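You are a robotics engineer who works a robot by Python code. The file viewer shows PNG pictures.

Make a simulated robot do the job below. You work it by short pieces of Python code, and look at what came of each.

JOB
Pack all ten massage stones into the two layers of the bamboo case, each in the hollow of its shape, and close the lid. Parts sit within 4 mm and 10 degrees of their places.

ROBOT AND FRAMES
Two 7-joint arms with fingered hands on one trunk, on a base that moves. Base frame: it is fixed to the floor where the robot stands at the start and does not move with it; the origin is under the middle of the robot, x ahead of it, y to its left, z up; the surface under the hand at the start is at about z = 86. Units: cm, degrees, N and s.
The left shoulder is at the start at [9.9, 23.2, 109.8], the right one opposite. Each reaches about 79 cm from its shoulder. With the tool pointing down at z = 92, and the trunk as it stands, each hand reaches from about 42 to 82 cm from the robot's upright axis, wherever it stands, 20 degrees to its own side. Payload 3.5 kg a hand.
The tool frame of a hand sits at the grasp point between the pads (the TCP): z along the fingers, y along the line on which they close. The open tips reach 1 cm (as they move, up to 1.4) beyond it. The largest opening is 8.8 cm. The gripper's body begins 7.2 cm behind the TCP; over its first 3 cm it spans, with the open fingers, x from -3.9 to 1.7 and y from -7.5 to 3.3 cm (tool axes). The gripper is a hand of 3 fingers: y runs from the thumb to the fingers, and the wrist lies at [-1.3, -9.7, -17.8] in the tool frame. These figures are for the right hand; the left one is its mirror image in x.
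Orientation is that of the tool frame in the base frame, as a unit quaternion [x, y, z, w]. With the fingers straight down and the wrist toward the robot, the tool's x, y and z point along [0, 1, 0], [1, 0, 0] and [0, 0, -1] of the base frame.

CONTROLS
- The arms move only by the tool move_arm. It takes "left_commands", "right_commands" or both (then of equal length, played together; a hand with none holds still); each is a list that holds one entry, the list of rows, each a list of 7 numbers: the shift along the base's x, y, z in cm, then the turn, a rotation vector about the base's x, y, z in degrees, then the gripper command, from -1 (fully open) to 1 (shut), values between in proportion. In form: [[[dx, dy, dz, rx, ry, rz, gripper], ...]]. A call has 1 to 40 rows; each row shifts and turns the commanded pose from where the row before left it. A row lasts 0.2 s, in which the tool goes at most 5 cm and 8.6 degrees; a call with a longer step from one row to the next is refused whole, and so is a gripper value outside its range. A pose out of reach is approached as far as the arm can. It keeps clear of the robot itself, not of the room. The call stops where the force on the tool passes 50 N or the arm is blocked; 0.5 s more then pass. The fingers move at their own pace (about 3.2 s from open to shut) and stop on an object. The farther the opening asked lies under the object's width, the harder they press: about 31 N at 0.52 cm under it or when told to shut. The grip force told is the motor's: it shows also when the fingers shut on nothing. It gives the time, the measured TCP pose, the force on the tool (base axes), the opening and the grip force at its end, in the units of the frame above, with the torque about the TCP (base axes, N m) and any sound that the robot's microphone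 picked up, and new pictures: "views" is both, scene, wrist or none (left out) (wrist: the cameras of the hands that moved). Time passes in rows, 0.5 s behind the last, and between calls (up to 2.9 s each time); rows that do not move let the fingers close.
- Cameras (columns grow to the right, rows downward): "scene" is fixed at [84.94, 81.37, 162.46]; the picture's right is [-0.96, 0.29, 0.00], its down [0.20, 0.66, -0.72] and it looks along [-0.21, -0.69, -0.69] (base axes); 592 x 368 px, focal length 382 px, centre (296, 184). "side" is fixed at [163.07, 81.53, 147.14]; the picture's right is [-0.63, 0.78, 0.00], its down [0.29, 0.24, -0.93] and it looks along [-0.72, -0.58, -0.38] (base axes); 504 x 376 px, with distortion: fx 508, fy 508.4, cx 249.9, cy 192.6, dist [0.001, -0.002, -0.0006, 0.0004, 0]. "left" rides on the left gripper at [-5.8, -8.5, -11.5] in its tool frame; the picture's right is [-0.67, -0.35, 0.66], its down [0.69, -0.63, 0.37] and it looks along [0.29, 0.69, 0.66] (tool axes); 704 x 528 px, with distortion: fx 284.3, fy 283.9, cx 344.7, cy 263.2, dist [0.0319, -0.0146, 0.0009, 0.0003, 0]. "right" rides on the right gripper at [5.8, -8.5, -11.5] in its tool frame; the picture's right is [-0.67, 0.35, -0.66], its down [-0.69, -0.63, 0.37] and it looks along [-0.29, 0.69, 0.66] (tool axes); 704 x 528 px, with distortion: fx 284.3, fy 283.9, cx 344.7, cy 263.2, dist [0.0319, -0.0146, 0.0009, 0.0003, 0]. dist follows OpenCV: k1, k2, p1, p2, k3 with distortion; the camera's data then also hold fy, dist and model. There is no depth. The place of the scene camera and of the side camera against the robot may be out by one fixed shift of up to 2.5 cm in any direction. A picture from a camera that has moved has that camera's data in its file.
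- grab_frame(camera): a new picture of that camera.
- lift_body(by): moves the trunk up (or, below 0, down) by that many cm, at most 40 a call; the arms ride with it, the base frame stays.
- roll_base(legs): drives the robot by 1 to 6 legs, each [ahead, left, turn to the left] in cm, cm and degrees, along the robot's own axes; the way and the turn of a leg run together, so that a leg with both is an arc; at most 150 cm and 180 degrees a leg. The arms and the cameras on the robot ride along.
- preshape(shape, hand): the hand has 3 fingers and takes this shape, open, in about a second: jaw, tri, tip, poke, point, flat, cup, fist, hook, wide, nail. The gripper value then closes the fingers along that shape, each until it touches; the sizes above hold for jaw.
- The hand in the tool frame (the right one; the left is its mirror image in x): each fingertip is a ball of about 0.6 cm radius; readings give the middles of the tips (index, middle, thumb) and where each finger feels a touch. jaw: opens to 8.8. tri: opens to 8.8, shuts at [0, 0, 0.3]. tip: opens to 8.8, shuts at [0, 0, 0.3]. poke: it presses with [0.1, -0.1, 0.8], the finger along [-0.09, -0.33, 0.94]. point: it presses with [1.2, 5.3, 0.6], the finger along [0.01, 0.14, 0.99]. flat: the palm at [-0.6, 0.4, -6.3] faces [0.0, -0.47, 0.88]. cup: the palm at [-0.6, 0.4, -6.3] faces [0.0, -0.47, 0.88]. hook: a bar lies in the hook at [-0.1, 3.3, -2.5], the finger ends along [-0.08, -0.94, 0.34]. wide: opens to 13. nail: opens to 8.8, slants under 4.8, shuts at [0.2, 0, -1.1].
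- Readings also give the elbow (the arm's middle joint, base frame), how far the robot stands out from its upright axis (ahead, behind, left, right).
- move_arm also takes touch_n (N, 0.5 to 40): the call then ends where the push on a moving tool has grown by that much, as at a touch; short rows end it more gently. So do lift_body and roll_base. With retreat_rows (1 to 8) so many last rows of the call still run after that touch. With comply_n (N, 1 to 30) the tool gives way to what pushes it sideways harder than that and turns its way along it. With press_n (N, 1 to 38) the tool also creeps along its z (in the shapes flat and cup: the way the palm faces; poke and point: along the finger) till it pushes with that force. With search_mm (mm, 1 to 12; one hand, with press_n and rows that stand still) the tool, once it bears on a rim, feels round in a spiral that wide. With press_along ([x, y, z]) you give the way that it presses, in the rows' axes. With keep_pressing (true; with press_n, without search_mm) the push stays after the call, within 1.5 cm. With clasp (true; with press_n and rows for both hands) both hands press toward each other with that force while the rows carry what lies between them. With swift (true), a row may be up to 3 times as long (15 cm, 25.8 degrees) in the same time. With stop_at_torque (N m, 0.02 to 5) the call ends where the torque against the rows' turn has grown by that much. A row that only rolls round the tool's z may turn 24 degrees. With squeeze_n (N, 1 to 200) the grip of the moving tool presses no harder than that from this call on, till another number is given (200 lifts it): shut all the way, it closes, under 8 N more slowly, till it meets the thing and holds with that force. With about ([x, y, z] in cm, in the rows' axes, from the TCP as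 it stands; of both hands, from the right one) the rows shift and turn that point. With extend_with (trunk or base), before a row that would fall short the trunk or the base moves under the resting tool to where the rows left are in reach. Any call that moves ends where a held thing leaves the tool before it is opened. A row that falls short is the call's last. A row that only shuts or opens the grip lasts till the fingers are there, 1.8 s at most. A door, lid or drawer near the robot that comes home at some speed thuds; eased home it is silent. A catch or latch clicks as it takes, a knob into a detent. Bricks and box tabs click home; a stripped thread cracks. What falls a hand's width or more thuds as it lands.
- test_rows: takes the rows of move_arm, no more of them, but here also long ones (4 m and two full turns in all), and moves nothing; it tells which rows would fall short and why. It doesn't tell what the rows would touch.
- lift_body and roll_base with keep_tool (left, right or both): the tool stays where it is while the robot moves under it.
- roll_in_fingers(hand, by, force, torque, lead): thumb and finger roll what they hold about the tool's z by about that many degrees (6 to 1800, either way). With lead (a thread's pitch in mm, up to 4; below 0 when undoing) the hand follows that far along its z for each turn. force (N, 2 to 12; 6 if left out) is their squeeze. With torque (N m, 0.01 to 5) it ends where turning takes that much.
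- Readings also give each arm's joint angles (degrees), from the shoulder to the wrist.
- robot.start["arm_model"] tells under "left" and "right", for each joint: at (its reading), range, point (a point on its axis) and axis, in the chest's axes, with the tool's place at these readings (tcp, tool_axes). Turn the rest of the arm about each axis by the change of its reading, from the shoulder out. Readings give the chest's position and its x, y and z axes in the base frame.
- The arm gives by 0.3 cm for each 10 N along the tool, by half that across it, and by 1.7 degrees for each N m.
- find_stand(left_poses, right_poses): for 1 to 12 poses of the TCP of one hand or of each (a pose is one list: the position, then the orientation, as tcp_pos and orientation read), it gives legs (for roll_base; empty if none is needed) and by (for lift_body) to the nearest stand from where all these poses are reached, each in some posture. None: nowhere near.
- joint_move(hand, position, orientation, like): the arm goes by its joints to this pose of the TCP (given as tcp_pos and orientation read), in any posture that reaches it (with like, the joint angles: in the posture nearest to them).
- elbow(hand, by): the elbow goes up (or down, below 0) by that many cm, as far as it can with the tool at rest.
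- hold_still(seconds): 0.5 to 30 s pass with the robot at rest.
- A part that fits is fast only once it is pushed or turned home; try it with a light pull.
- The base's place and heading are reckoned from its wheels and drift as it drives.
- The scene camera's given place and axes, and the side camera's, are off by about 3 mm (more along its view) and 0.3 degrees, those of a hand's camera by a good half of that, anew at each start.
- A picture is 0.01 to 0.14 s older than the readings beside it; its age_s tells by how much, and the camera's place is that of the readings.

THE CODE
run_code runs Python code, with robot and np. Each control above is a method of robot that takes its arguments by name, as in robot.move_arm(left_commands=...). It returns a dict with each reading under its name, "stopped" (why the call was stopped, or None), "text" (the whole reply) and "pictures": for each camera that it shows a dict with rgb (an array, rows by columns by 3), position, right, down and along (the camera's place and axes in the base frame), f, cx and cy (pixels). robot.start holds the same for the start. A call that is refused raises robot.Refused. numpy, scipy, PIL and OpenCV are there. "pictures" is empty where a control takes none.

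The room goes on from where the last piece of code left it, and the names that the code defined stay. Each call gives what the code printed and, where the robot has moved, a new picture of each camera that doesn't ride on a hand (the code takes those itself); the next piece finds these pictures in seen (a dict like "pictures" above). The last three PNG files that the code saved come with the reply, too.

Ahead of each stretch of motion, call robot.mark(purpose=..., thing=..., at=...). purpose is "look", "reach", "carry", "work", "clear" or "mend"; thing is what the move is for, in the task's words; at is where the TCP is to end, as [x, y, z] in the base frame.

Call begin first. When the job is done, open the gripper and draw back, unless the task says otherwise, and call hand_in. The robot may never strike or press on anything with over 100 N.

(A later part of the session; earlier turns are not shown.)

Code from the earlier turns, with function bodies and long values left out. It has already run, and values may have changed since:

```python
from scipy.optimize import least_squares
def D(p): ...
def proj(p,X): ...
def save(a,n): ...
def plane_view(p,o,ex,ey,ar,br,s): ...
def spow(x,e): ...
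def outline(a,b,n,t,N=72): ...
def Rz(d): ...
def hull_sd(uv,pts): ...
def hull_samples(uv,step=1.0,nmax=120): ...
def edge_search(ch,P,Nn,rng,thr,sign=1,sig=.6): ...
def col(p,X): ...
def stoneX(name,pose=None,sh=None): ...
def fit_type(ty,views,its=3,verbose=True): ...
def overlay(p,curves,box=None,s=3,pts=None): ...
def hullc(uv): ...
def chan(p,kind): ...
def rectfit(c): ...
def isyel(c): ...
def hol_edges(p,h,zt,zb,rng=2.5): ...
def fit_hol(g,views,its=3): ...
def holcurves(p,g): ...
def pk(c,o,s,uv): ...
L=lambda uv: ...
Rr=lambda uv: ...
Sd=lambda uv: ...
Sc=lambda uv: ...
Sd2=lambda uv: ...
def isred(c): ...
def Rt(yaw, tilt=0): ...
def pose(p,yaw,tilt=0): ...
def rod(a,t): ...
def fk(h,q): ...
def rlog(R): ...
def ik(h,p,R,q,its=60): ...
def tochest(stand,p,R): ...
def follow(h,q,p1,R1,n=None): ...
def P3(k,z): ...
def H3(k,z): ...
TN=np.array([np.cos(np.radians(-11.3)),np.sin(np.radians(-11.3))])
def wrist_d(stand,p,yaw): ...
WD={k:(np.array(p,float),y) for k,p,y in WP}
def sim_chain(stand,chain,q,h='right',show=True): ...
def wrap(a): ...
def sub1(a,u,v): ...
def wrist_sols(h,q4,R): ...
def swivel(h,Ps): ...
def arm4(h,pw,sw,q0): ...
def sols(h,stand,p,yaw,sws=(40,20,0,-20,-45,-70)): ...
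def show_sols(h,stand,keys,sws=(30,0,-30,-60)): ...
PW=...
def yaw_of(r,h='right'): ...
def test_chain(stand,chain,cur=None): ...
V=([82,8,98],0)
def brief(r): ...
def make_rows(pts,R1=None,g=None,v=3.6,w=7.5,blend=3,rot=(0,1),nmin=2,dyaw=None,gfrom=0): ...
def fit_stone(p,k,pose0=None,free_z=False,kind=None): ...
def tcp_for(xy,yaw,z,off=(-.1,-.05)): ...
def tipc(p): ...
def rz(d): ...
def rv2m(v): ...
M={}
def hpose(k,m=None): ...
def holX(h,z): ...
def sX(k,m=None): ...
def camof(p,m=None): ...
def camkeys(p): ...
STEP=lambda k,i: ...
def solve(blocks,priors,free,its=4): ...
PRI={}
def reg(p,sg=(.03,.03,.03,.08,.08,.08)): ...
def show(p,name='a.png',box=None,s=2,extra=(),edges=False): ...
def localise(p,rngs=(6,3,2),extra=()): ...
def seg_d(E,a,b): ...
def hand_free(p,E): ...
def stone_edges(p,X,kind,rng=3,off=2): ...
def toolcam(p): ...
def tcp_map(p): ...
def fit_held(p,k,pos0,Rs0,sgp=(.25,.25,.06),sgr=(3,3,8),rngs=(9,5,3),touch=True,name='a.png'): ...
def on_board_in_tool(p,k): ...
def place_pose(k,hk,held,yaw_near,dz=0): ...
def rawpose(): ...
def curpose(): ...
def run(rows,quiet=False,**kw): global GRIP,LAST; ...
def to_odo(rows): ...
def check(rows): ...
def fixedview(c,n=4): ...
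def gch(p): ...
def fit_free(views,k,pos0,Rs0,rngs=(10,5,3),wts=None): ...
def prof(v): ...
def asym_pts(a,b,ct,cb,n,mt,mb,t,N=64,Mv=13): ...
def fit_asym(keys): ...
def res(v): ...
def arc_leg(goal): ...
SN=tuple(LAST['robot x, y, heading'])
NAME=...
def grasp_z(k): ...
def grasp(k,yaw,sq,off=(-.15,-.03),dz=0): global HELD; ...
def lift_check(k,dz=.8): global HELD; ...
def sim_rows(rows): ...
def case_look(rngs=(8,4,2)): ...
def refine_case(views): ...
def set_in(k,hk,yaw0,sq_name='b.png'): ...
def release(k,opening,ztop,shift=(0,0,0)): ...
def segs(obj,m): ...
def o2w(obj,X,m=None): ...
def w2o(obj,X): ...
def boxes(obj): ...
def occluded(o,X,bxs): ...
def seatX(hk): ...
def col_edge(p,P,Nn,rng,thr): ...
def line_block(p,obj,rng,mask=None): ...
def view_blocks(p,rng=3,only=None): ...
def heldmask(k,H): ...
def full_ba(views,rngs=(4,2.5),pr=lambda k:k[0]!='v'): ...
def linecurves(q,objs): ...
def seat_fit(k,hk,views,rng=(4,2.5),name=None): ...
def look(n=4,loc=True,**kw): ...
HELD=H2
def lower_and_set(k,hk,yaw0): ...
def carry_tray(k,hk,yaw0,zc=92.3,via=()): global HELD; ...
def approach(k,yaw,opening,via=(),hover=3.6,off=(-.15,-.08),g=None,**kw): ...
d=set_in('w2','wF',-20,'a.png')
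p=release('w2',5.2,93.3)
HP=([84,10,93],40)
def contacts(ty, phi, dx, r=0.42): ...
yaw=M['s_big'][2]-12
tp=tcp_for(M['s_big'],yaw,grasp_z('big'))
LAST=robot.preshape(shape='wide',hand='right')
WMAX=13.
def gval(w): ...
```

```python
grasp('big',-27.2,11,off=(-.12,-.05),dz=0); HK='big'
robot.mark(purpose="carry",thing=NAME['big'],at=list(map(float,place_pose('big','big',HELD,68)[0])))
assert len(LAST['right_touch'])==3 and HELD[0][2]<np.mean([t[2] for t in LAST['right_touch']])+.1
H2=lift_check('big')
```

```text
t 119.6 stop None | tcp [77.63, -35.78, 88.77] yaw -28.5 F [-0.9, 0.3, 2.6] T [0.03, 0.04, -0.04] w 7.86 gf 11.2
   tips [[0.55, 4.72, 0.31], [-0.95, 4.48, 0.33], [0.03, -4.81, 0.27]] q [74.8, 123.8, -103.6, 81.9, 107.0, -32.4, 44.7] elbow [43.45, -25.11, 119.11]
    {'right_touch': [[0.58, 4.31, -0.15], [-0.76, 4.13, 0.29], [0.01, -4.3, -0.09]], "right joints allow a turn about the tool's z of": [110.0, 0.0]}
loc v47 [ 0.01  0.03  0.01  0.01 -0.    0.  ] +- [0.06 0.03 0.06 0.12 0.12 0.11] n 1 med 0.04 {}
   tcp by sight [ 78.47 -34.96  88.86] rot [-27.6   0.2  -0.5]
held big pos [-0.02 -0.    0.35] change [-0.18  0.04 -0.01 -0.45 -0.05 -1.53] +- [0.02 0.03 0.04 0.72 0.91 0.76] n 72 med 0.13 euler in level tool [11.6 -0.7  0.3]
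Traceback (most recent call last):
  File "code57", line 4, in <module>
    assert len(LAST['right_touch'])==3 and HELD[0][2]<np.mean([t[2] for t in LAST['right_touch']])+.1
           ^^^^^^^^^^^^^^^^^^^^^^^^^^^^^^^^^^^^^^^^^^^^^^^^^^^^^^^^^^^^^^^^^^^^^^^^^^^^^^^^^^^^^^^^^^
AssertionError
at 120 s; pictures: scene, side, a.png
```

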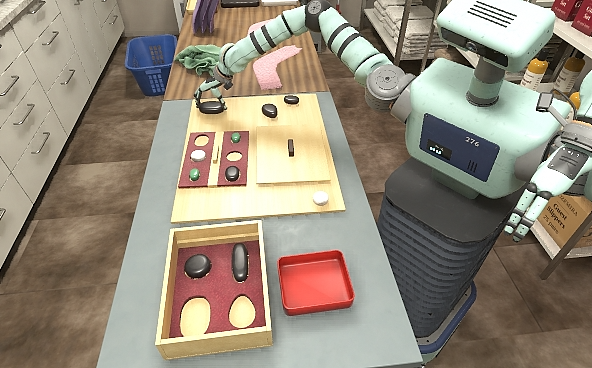

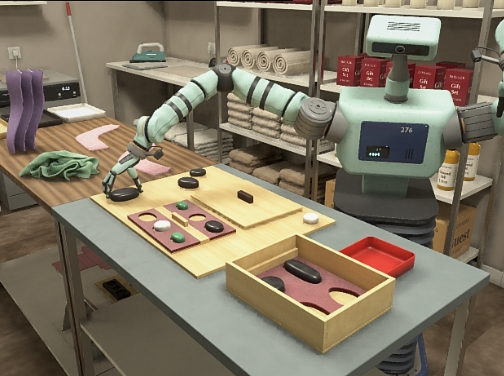

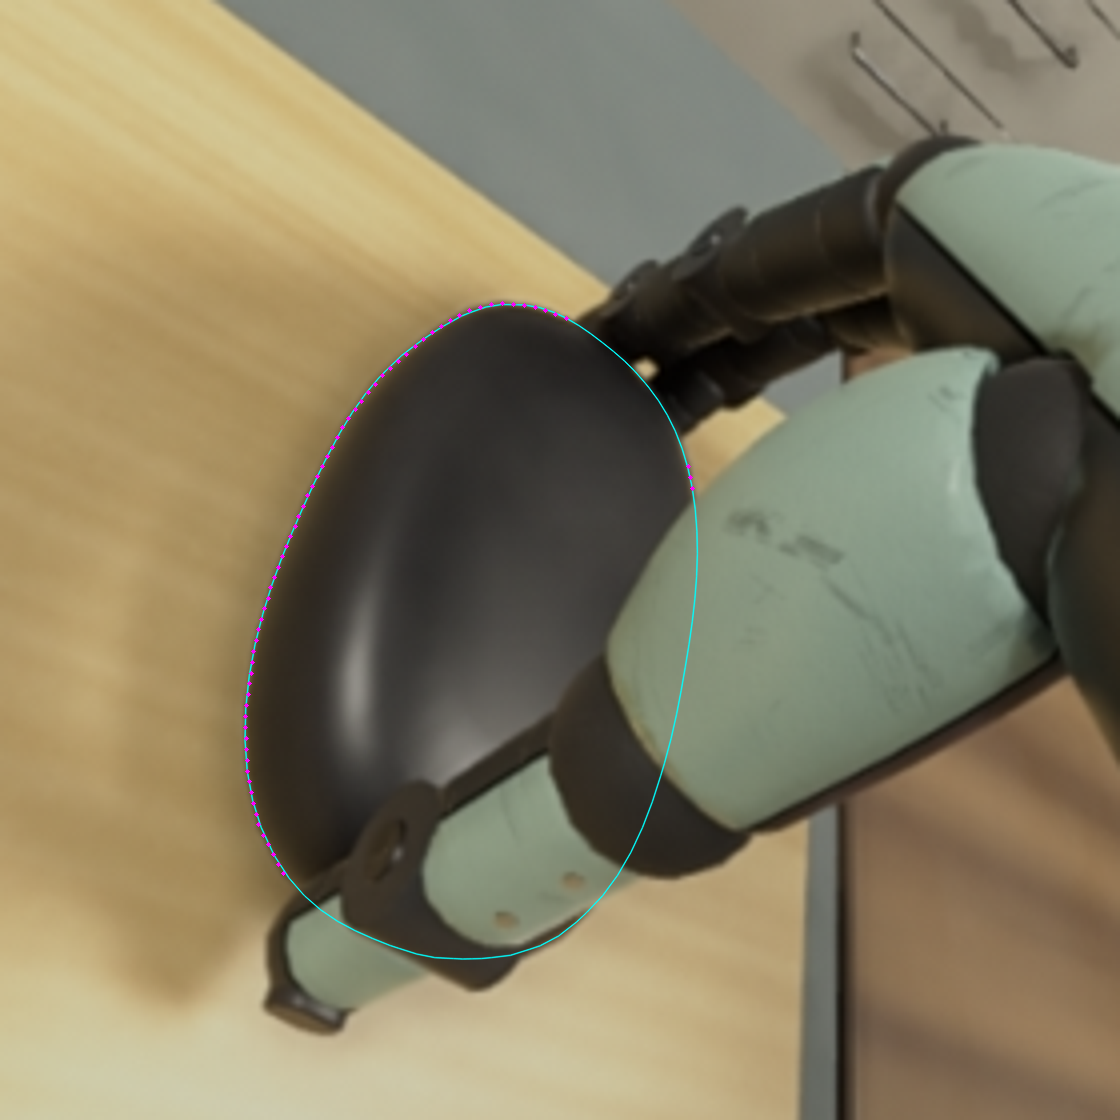

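```python
H2=lift_check('big',.55)
LAST=robot.hold_still(seconds=1.5); brief(LAST)
p=look(); H3_=fit_held(p,'big',*H2,sgp=(.05,.05,.1),sgr=(3,3,1.5),rngs=(6,3),name='b.png')
save(np.hstack([overlay(x,[],(250,230,390,440),4) for x in PW[-3:]]),'c.png')
```

```text
t 120.5 stop None | tcp [77.69, -35.78, 89.21] yaw -28.5 F [-0.1, -0.3, -3.1] T [0.02, 0.04, 0.01] w 7.87 gf 11.0
   tips [[0.56, 4.71, 0.28], [-0.96, 4.42, 0.26], [0.03, -4.81, 0.27]] q [74.9, 124.4, -102.9, 82.2, 107.1, -33.1, 44.8] elbow [43.3, -25.42, 119.44]
    {'right_mean force': [0.01, -0.47, -2.76], 'right_touch': [[0.46, 4.37, -0.18], [-0.85, 4.12, 0.25], [0.04, -4.43, -0.09]], "right joints allow a turn about the tool's z of": [110.0, 0.0]}
loc v48 [ 0.01  0.06  0.03  0.02 -0.01  0.01] +- [0.06 0.03 0.06 0.12 0.12 0.11] n 1 med 0.02 {}
   tcp by sight [ 78.56 -34.94  89.2 ] rot [-27.6   0.1  -0.3]
held big pos [-0.03 -0.04  0.41] change [-0.01 -0.04  0.06 -0.05 -1.44  0.29] +- [0.02 0.03 0.05 0.94 2.   0.74] n 71 med 0.16 euler in level tool [11.4 -0.5 -1.1]
t 122.0 stop None | tcp [77.71, -35.79, 89.18] yaw -28.5 F [-0.7, 0.6, -3.1] T [-0.02, 0.0, -0.03] w 7.87 gf 10.2
   tips [[0.56, 4.71, 0.28], [-0.96, 4.42, 0.26], [0.03, -4.81, 0.27]] q [74.9, 124.3, -103.0, 82.2, 107.1, -33.1, 44.8] elbow [43.3, -25.42, 119.44]
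    {'right_mean force': [-0.01, -0.05, -2.64], 'right_touch': [[0.49, 4.19, -0.13], [-0.76, 4.12, 0.28], [-0.03, -4.38, -0.12]]}
loc v49 [ 0.02  0.05  0.03  0.02 -0.01  0.  ] +- [0.06 0.03 0.06 0.12 0.12 0.11] n 1 med 0.01 {}
   tcp by sight [ 78.58 -34.96  89.18] rot [-27.6   0.1  -0.3]
held big pos [-0.03 -0.06  0.4 ] change [-0.   -0.02 -0.01  0.24 -0.24  0.03] +- [0.02 0.03 0.05 0.92 1.98 0.75] n 71 med 0.17 euler in level tool [11.3 -0.2 -1.3]
at 122 s; pictures: scene, side, b.png, c.png
```

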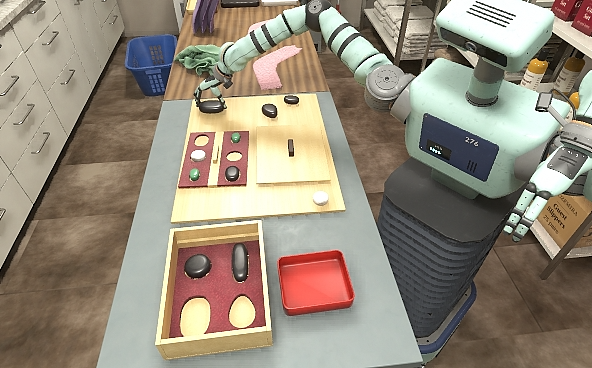

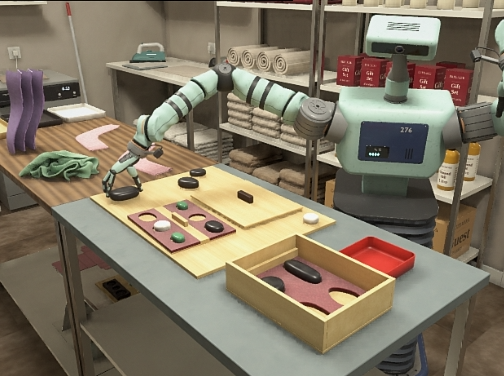

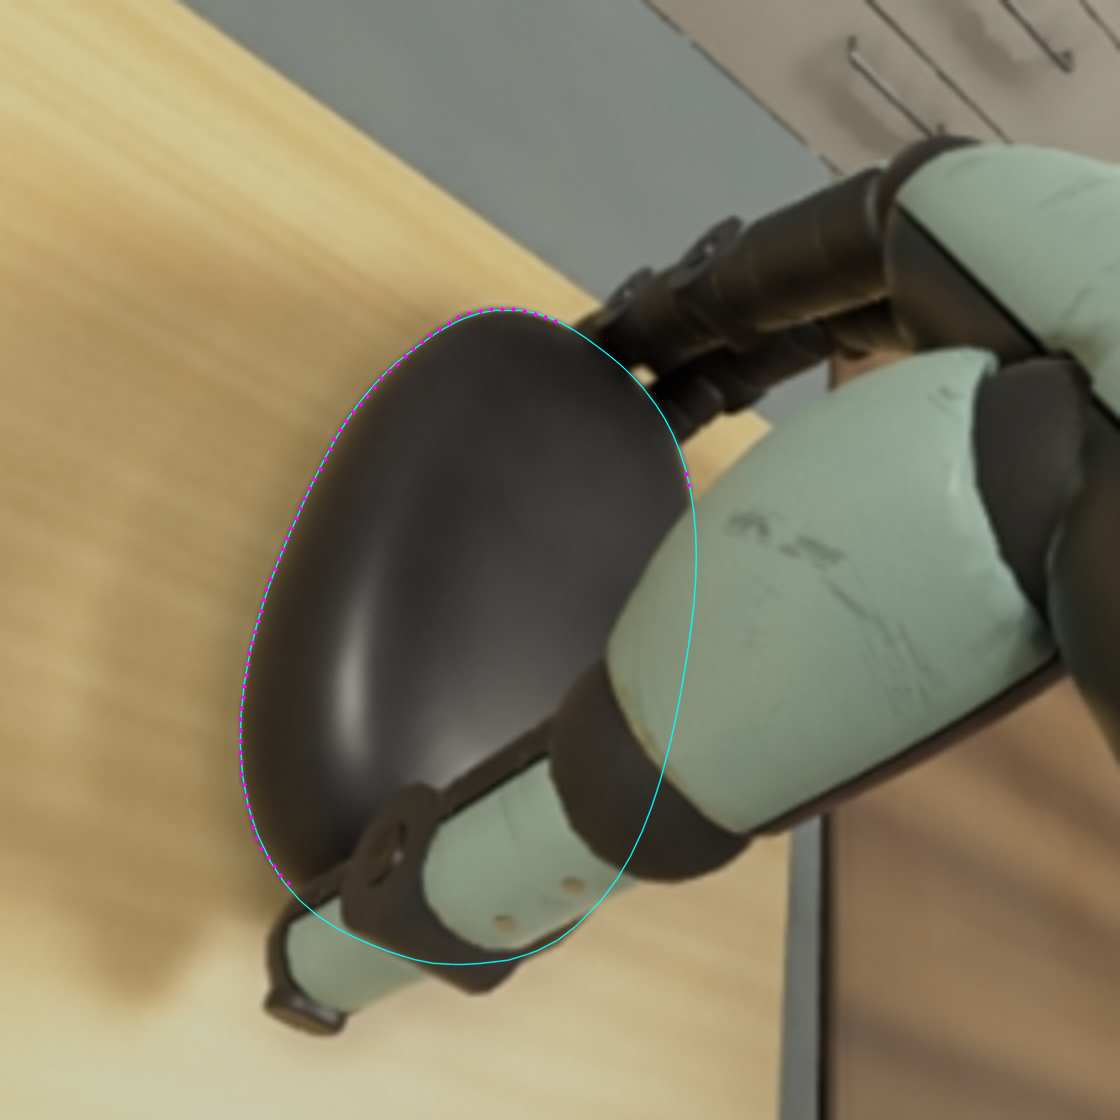

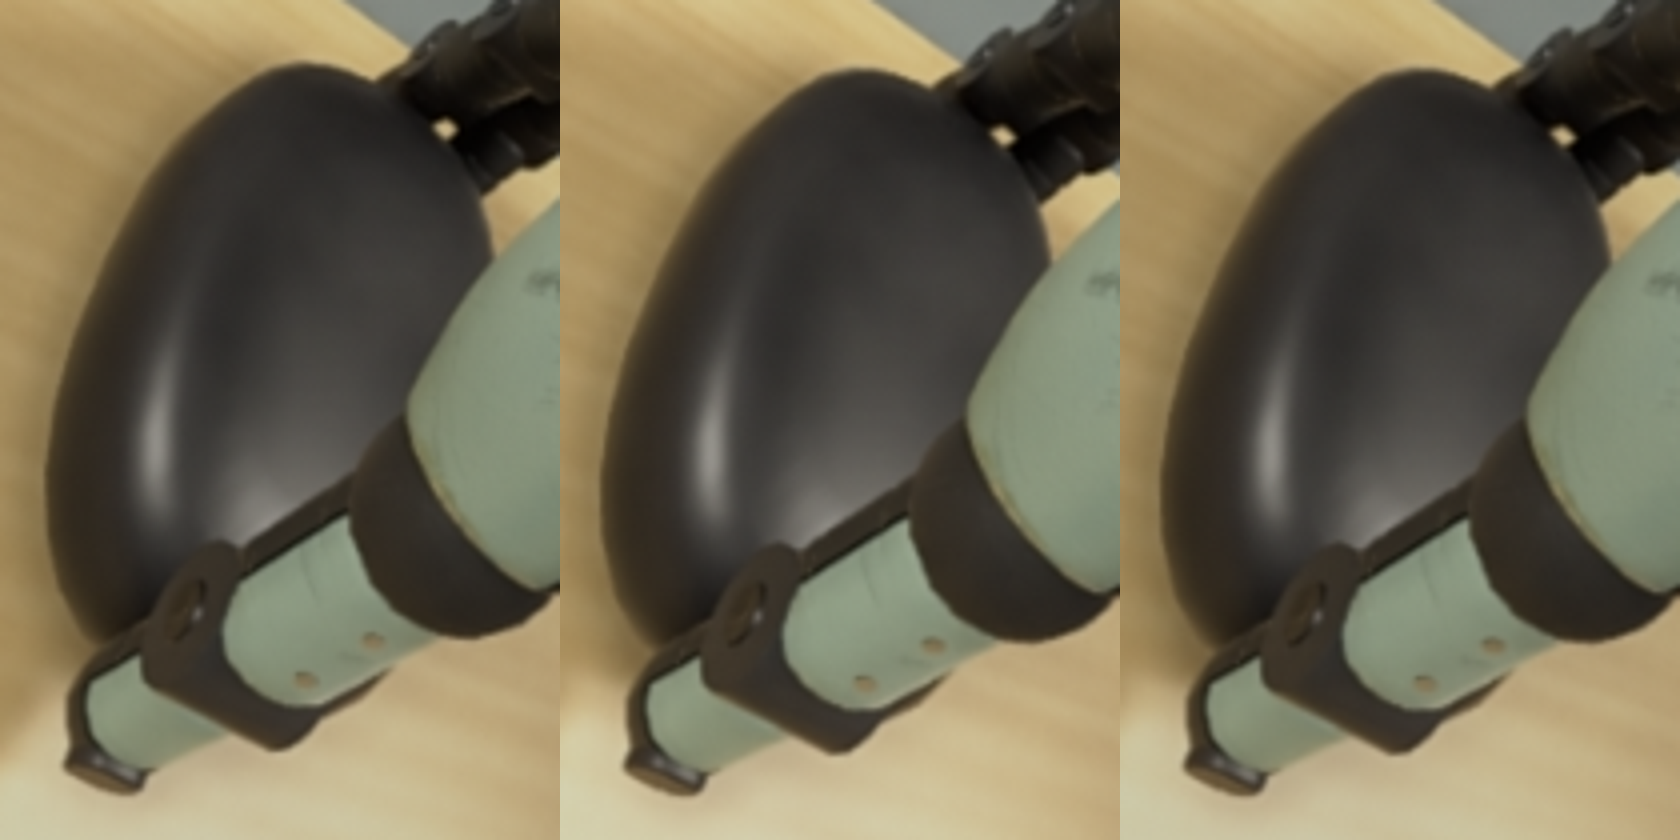

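```python
HELD=H3_; c,_=curpose()
def shift_px(pa,pb,k=None):
    # signed outline move of the held stone between two pictures, by sector
    c=toolcam(pb); uv=heldmask(HK,HELD); Pp,Nn=hull_samples(uv,1.5,160); out=[]
    for p in(pa,pb):
        E,ok=edge_search(p['rgb'][...,0].astype(float),Pp,Nn,5,6,1,.8); o=col(p,E+3*Nn); out.append((((E-Pp)*Nn).sum(1),ok&hand_free(p,E)&(o[:,0]>80)))
    ok=out[0][1]&out[1][1]; d=(out[1][0]-out[0][0])[ok]
    s=least_squares(lambda v:Nn[ok]@v-d,[0,0],loss='soft_l1',f_scale=.3); print('outline shift px',s.x.round(2),ok.sum())
pa=PW[-1]
rows=make_rows([[c[0],c[1],92.6],[80,-25.5,92.6]],Rt(-15),v=2.5,blend=2.5,rot=(.1,1)); check(rows); run(rows); assert LAST['stopped'] is None
p=look(); H2=fit_held(p,'big',*HELD,sgp=(.05,.05,.1),sgr=(3,3,1.5),rngs=(6,3),name='b.png'); shift_px(pa,p)
```

```text
t 124.1 stop None | tcp [79.29, -26.25, 92.69] yaw -15.9 F [-1.0, 0.3, -2.6] T [0.0, -0.03, 0.0] w 7.81 gf 10.9
   tips [[0.56, 4.71, 0.28], [-0.87, 4.4, 0.29], [-0.03, -4.92, 0.22]] q [78.6, 126.9, -93.4, 94.5, 102.0, -41.6, 47.9] elbow [41.95, -25.38, 119.84]
    {'right_touch': [[0.59, 4.25, -0.02], [-0.77, 4.14, 0.3], [-0.02, -4.39, -0.12]], "right joints allow a turn about the tool's z of": [100.0, -60.0]}
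loc v50 [ 0.03  0.08  0.06 -0.02 -0.03  0.  ] +- [0.02 0.01 0.04 0.11 0.11 0.07] n 2 med 0.53 {}
   tcp by sight [ 80.02 -25.45  92.7 ] rot [-15.   -0.    0.2]
held big pos [-0.01 -0.07  0.45] change [ 0.02 -0.01  0.05 -0.38  0.39 -1.43] +- [0.02 0.02 0.07 1.31 2.62 0.72] n 57 med 0.1 euler in level tool [12.8 -0.7 -1. ]
outline shift px [-0.54 -0.68] 74
at 124 s; pictures: scene, side, b.png
```

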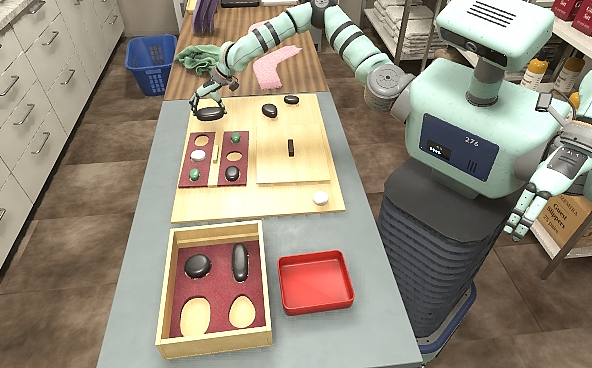

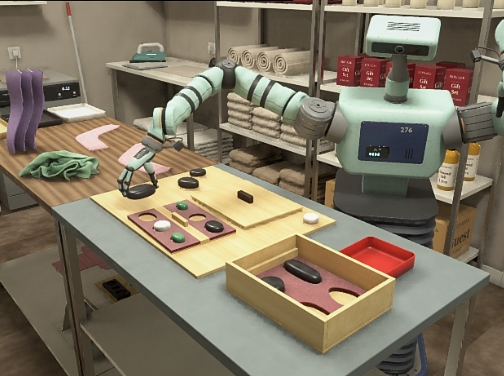

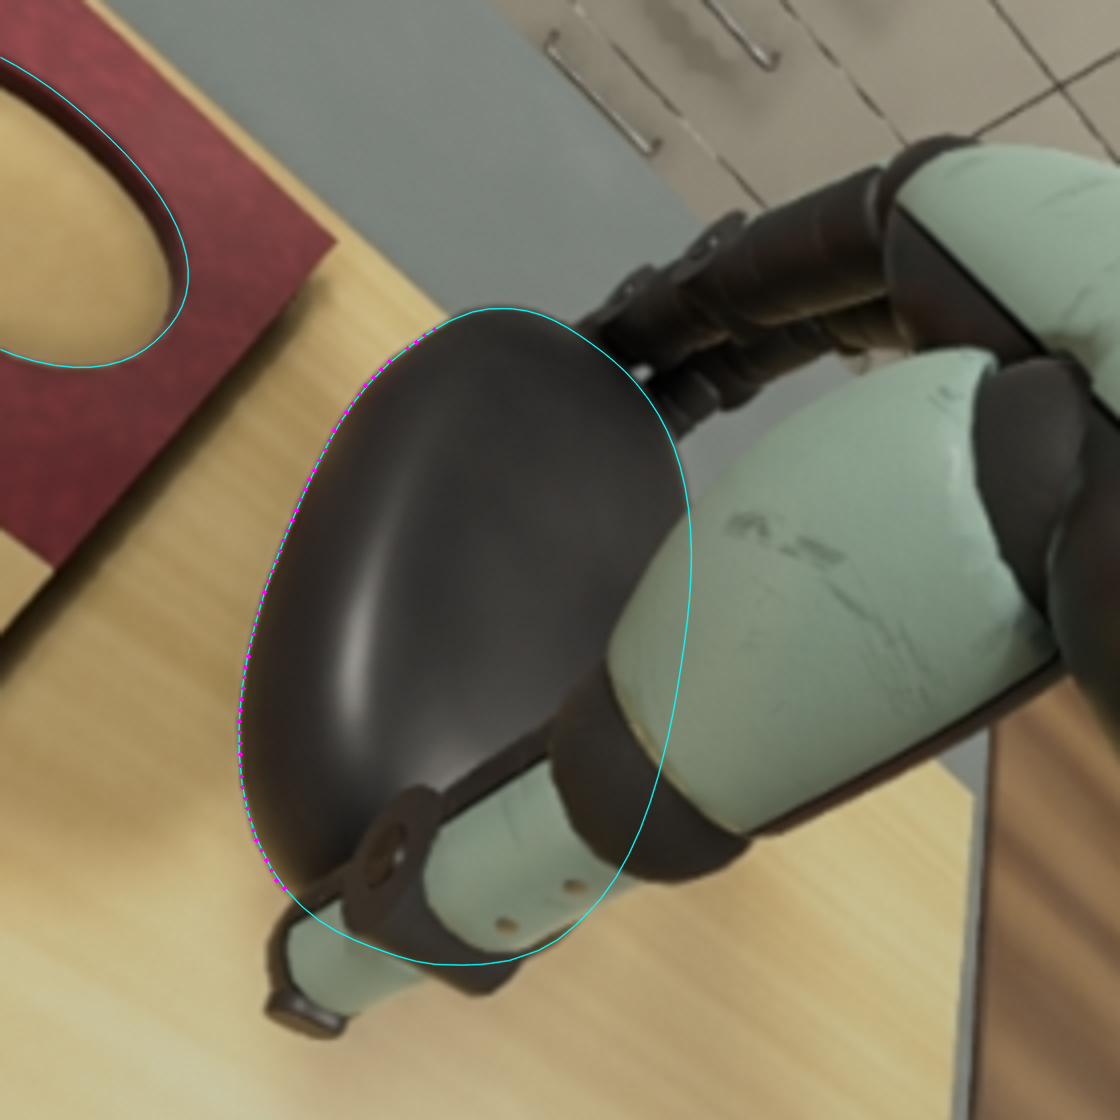

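```python
HELD=H2; pa=PW[-1]
rows=make_rows([[84,9.5,92.5]],Rt(35),v=3); check(rows); run(rows); assert LAST['stopped'] is None
p=look(); H2=fit_held(p,'big',*HELD,sgp=(.07,.07,.1),sgr=(3,3,2),rngs=(6,3),name='b.png'); shift_px(pa,p)
save(np.hstack([overlay(x,[],(250,230,390,440),4) for x in PW[-3:]]),'c.png')
```

```text
t 127.5 stop None | tcp [83.82, 8.67, 92.51] yaw 33.9 F [-0.2, 0.2, -3.3] T [0.02, 0.02, -0.01] w 7.84 gf 11.2
   tips [[0.55, 4.62, 0.27], [-0.91, 4.42, 0.38], [-0.03, -4.92, 0.22]] q [88.2, 95.0, -80.7, 100.4, 100.1, -51.1, 38.0] elbow [55.97, -17.88, 115.57]
    {'right_touch': [[0.53, 4.17, -0.07], [-0.76, 4.0, 0.3], [0.06, -4.45, -0.09]], "right joints allow a turn about the tool's z of": [130.0, -100.0]}
loc v51 [-0.03 -0.02  0.02  0.24 -0.14 -0.11] +- [0.03 0.02 0.02 0.05 0.08 0.06] n 3 med 0.23 {}
   tcp by sight [84.05  9.55 92.45] rot [35.  -0.3  0.1]
held big pos [ 0.02 -0.12  0.45] change [ 0.03 -0.05  0.    1.03  0.18 -0.33] +- [0.03 0.03 0.08 1.77 2.8  0.96] n 49 med 0.27 euler in level tool [13.1  0.3 -0.6]
outline shift px [-0.57 -0.29] 76
at 127 s; pictures: scene, side, b.png, c.png
```

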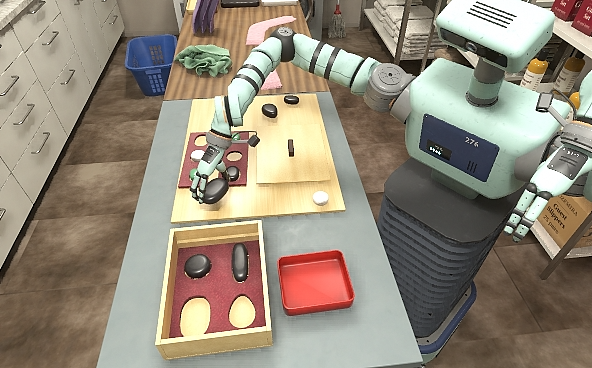

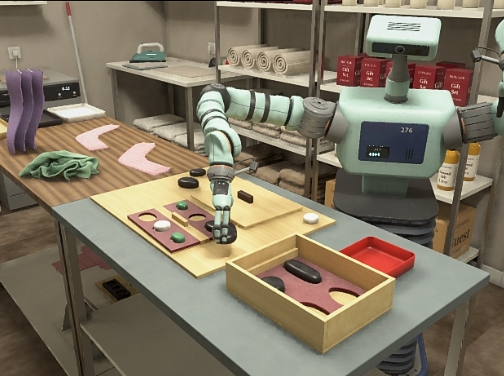

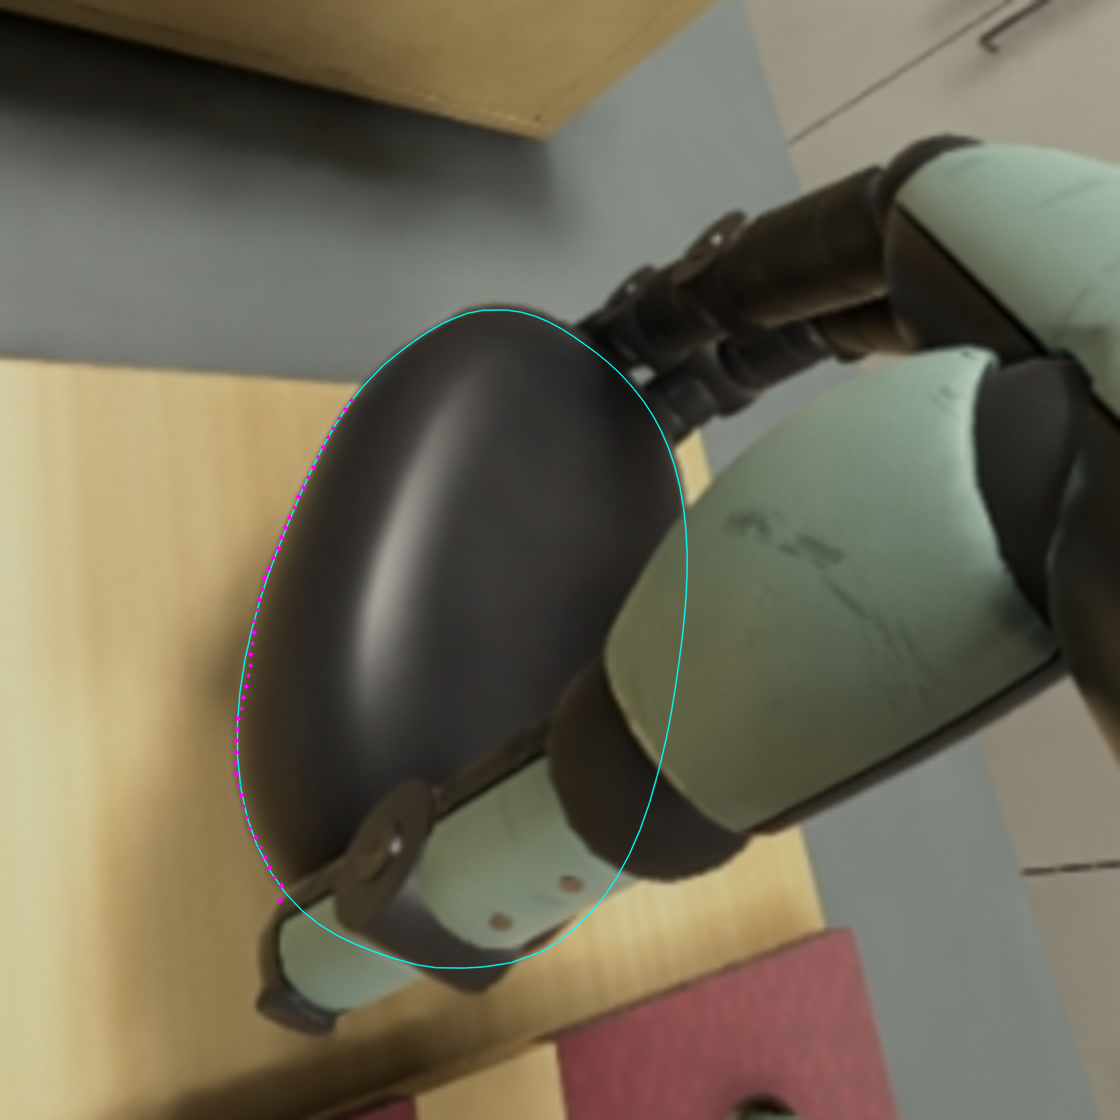

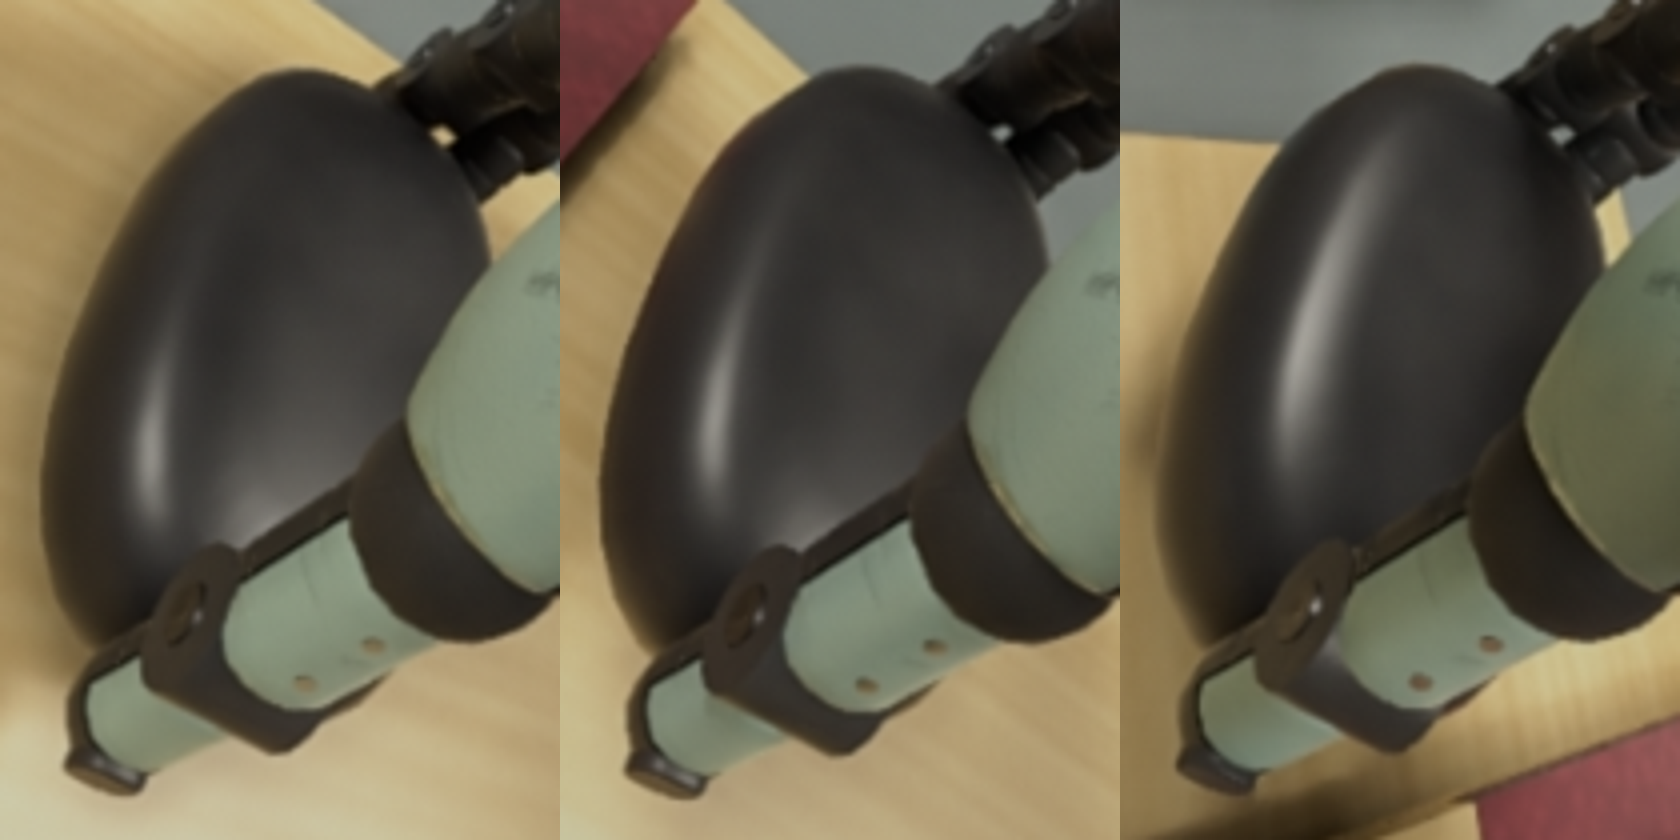

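```python
HELD=H2; pa=PW[-1]
leg=arc_leg((23.8,43.2,4.3)); print(leg)
LAST=robot.roll_base(legs=[leg],keep_tool='right'); brief(LAST); print(LAST['robot x, y, heading'])
M['stC']=M['stB'].copy(); STAND='stC'; PRI[STAND]=(M['stB'].copy(),(1.5,1.5,1.5))
p=look(loc=False); show(p,'a.png',extra=linecurves(camof(p),['case','tray','lid'])); shift_px(pa,p)
show(pa,'b.png',extra=linecurves(camof(pa),['case','tray','lid']))
```

```text
[15.187167818439354, 21.942033450310564, -22.2]
t 133.5 stop None | tcp [84.33, 8.82, 92.42] yaw 34.5 F [0.1, 1.1, -3.1] T [0.0, 0.0, 0.01] w 7.88 gf 10.8
   tips [[0.55, 4.62, 0.27], [-0.91, 4.42, 0.38], [-0.1, -4.9, 0.21]] q [82.9, 93.1, -74.9, 91.9, 125.3, -52.3, -3.2] elbow [49.47, -5.43, 114.44]
    {'right_touch': [[0.5, 4.25, -0.13], [-0.79, 4.1, 0.43], [-0.02, -4.38, -0.06]]}
[23.64, 42.96, 5.0]
outline shift px [0.74 0.83] 77
at 133 s; pictures: scene, side, a.png, b.png
```

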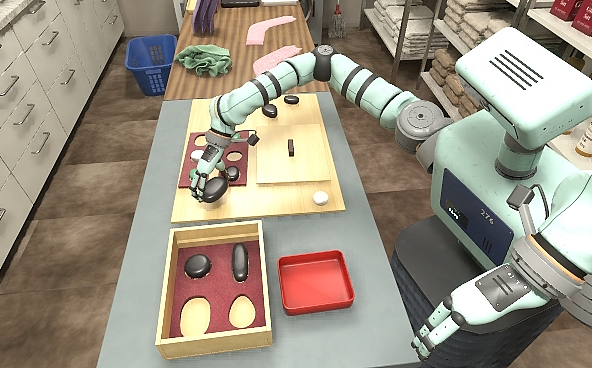

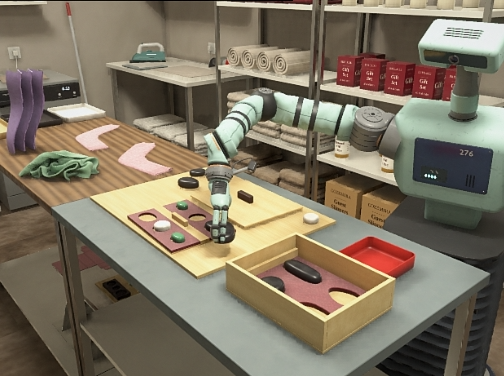

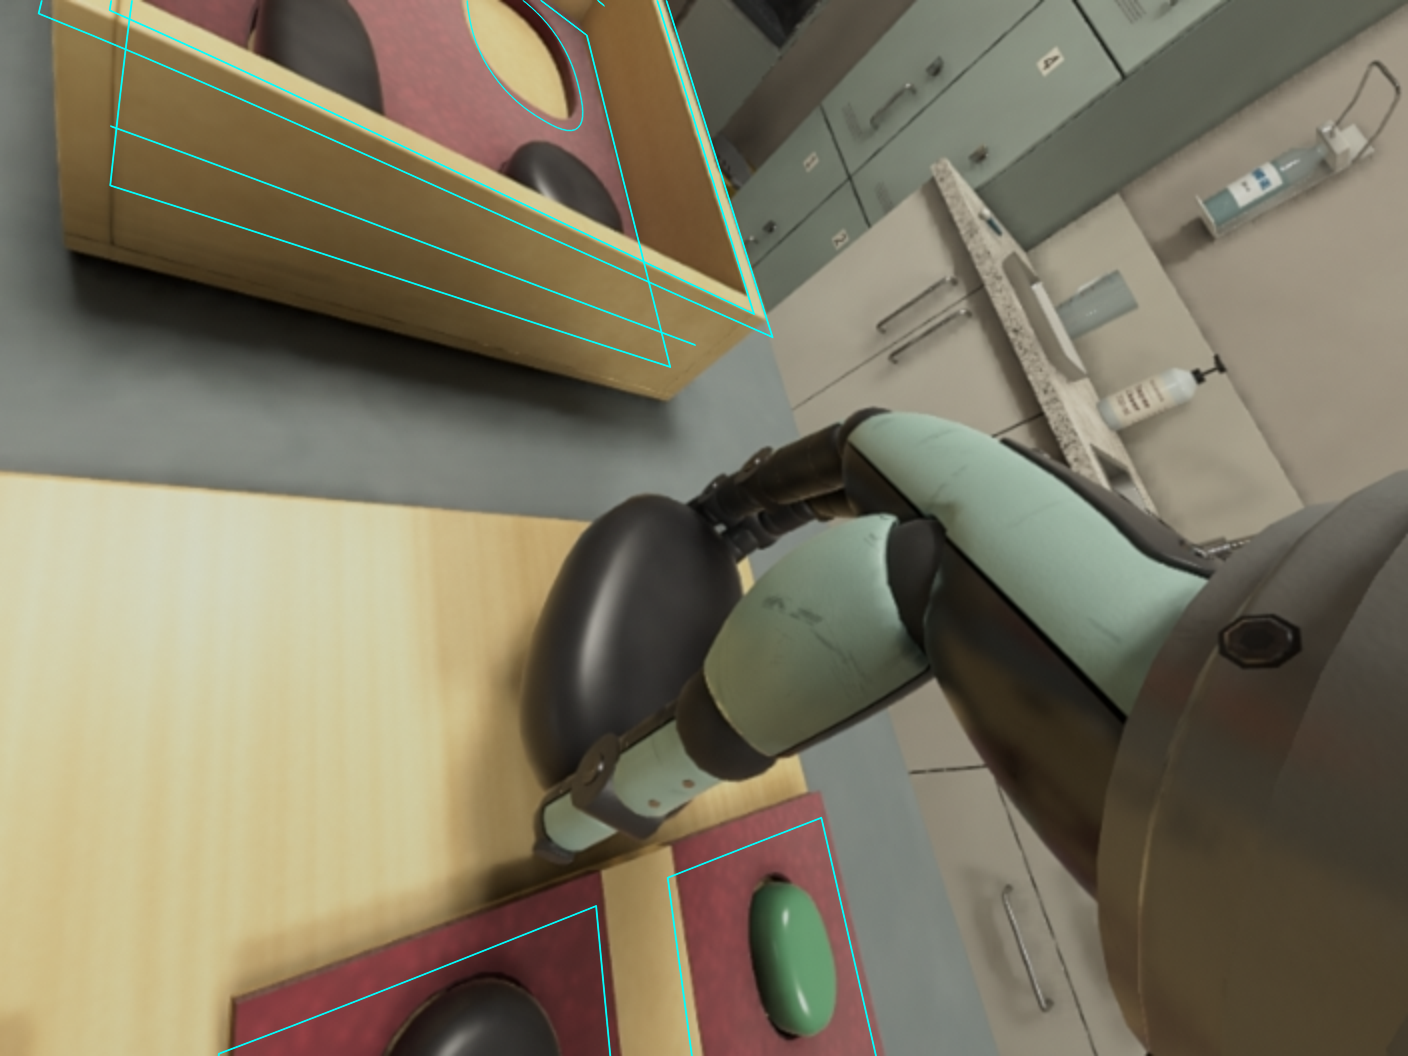

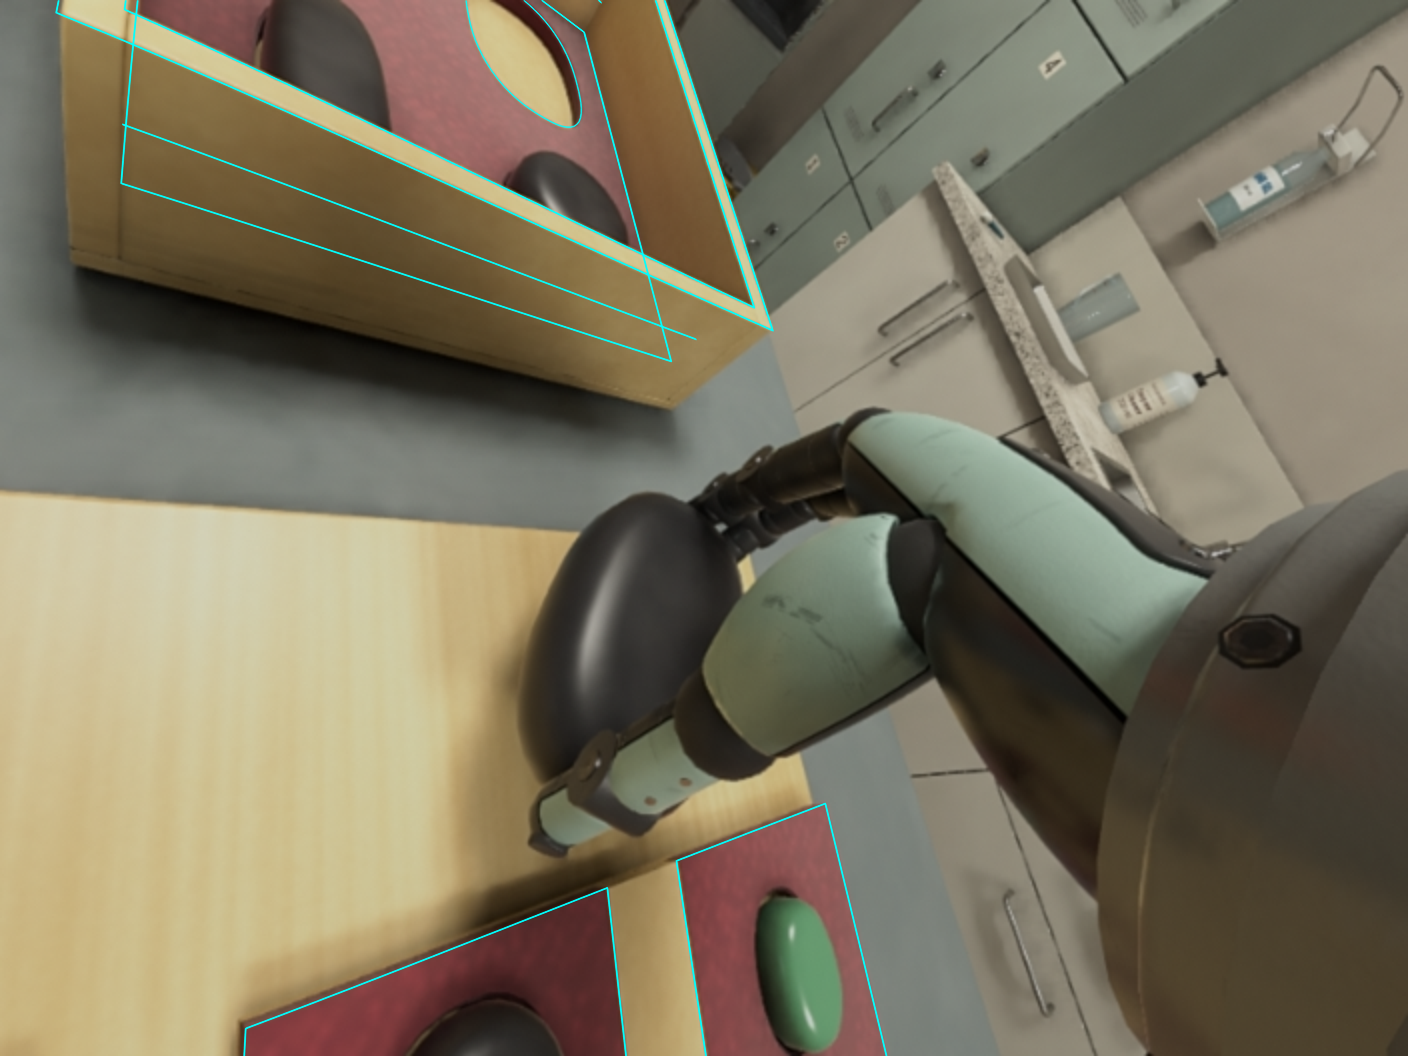

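```python
x,y,st=M['tg'][:3]; ox,oy,_,_,zr=M['cg'][:5]
Xw=np.vstack([o2w('case',np.array([[ox,-oy,zr]])),o2w('tray',np.array([[x,y,0],[-x,y,0],[-st,y,0],[st,y,0]]))])
uv=np.array([(767,320),(820,792),(236,1002),(601,872),(671,845)])/2-.5
solve([(camkeys(p),lambda m:(proj(camof(p,m),Xw)-uv).ravel()/5,25)],PRI,[STAND],8); print(M[STAND])
localise(p,(4,2),[STAND]); p['loc']=True
HELD=fit_held(p,'big',*HELD,sgp=(.05,.05,.05),sgr=(2,2,1.5),rngs=(4,2),name='b.png')
tp,yaw=place_pose('big','big',HELD,68); c,_=curpose(); print(tp,yaw)
robot.mark(purpose="carry",thing=NAME['big'],at=list(map(float,tp)))
rows=make_rows([[c[0]+.5,c[1]+2,97],[tp[0],tp[1],97],[tp[0],tp[1],93.8]],Rt(yaw),v=3,blend=[3,1.5],rot=(.1,.85)); check(rows+[[0,0,-2.5,0,0,0,1]]*2)
run(rows); assert LAST['stopped'] is None
PRI[STAND]=(M[STAND].copy(),(.1,.1,.15))
p=look(extra=[STAND]); show(p,'a.png',edges=True)
H2=fit_held(p,'big',*HELD,sgp=(.05,.05,.05),sgr=(2,3,2),rngs=(5,2),name='b.png')
qd=fixedview('side'); t,R=tcp_map(p)
save(plane_view(qd,t+R[:,0]*-1.3,R[:,1],R[:,2],(-8,10),(-10,6),50),'c.png')
```

```text
[-0.18  0.15  0.24]
loc v52 [-0.   -0.    0.03  0.2  -0.05 -0.  ] +- [0.08 0.08 0.02 0.05 0.08 0.12] n 3 med 0.3 {'stC': array([-0.28,  0.06,  0.16])}
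held big pos [-0.03 -0.09  0.46] change [-0.05  0.02  0.01 -1.51  0.58 -0.79] +- [0.02 0.02 0.04 1.21 1.87 0.8 ] n 52 med 0.2 euler in level tool [13.9 -1.3 -0.4]
[93.1  40.08 88.76] 66.38253796126524
t 137.7 stop None | tcp [93.61, 39.92, 93.72] yaw 66.0 F [0.0, 1.1, -3.1] T [0.01, 0.01, 0.03] w 8.01 gf 11.1
   tips [[0.45, 4.75, 0.27], [-0.98, 4.44, 0.41], [-0.03, -4.86, 0.22]] q [98.4, 39.9, -71.0, 50.3, 130.1, -71.5, -14.9] elbow [65.35, 15.81, 110.56]
    {'right_touch': [[0.49, 4.25, -0.04], [-0.88, 4.0, 0.48], [0.11, -4.53, 0.04]], "right joints allow a turn about the tool's z of": [120.0, -10.0]}
loc v53 [0.03 0.04 0.03 0.11 0.01 0.08] +- [0.07 0.06 0.02 0.1  0.1  0.09] n 3 med 0.47 {'stC': array([-0.24,  0.12,  0.27])}
   tcp by sight [93.1  40.12 93.76] rot [66.4  0.  -0.1]
held big pos [ 0.01 -0.16  0.53] change [ 0.05 -0.07  0.07  0.27 -2.08  2.55] +- [0.02 0.02 0.04 0.98 2.25 0.75] n 67 med 0.21 euler in level tool [11.4 -0.6 -2.4]
at 138 s; pictures: scene, side, a.png, b.png, c.png
```

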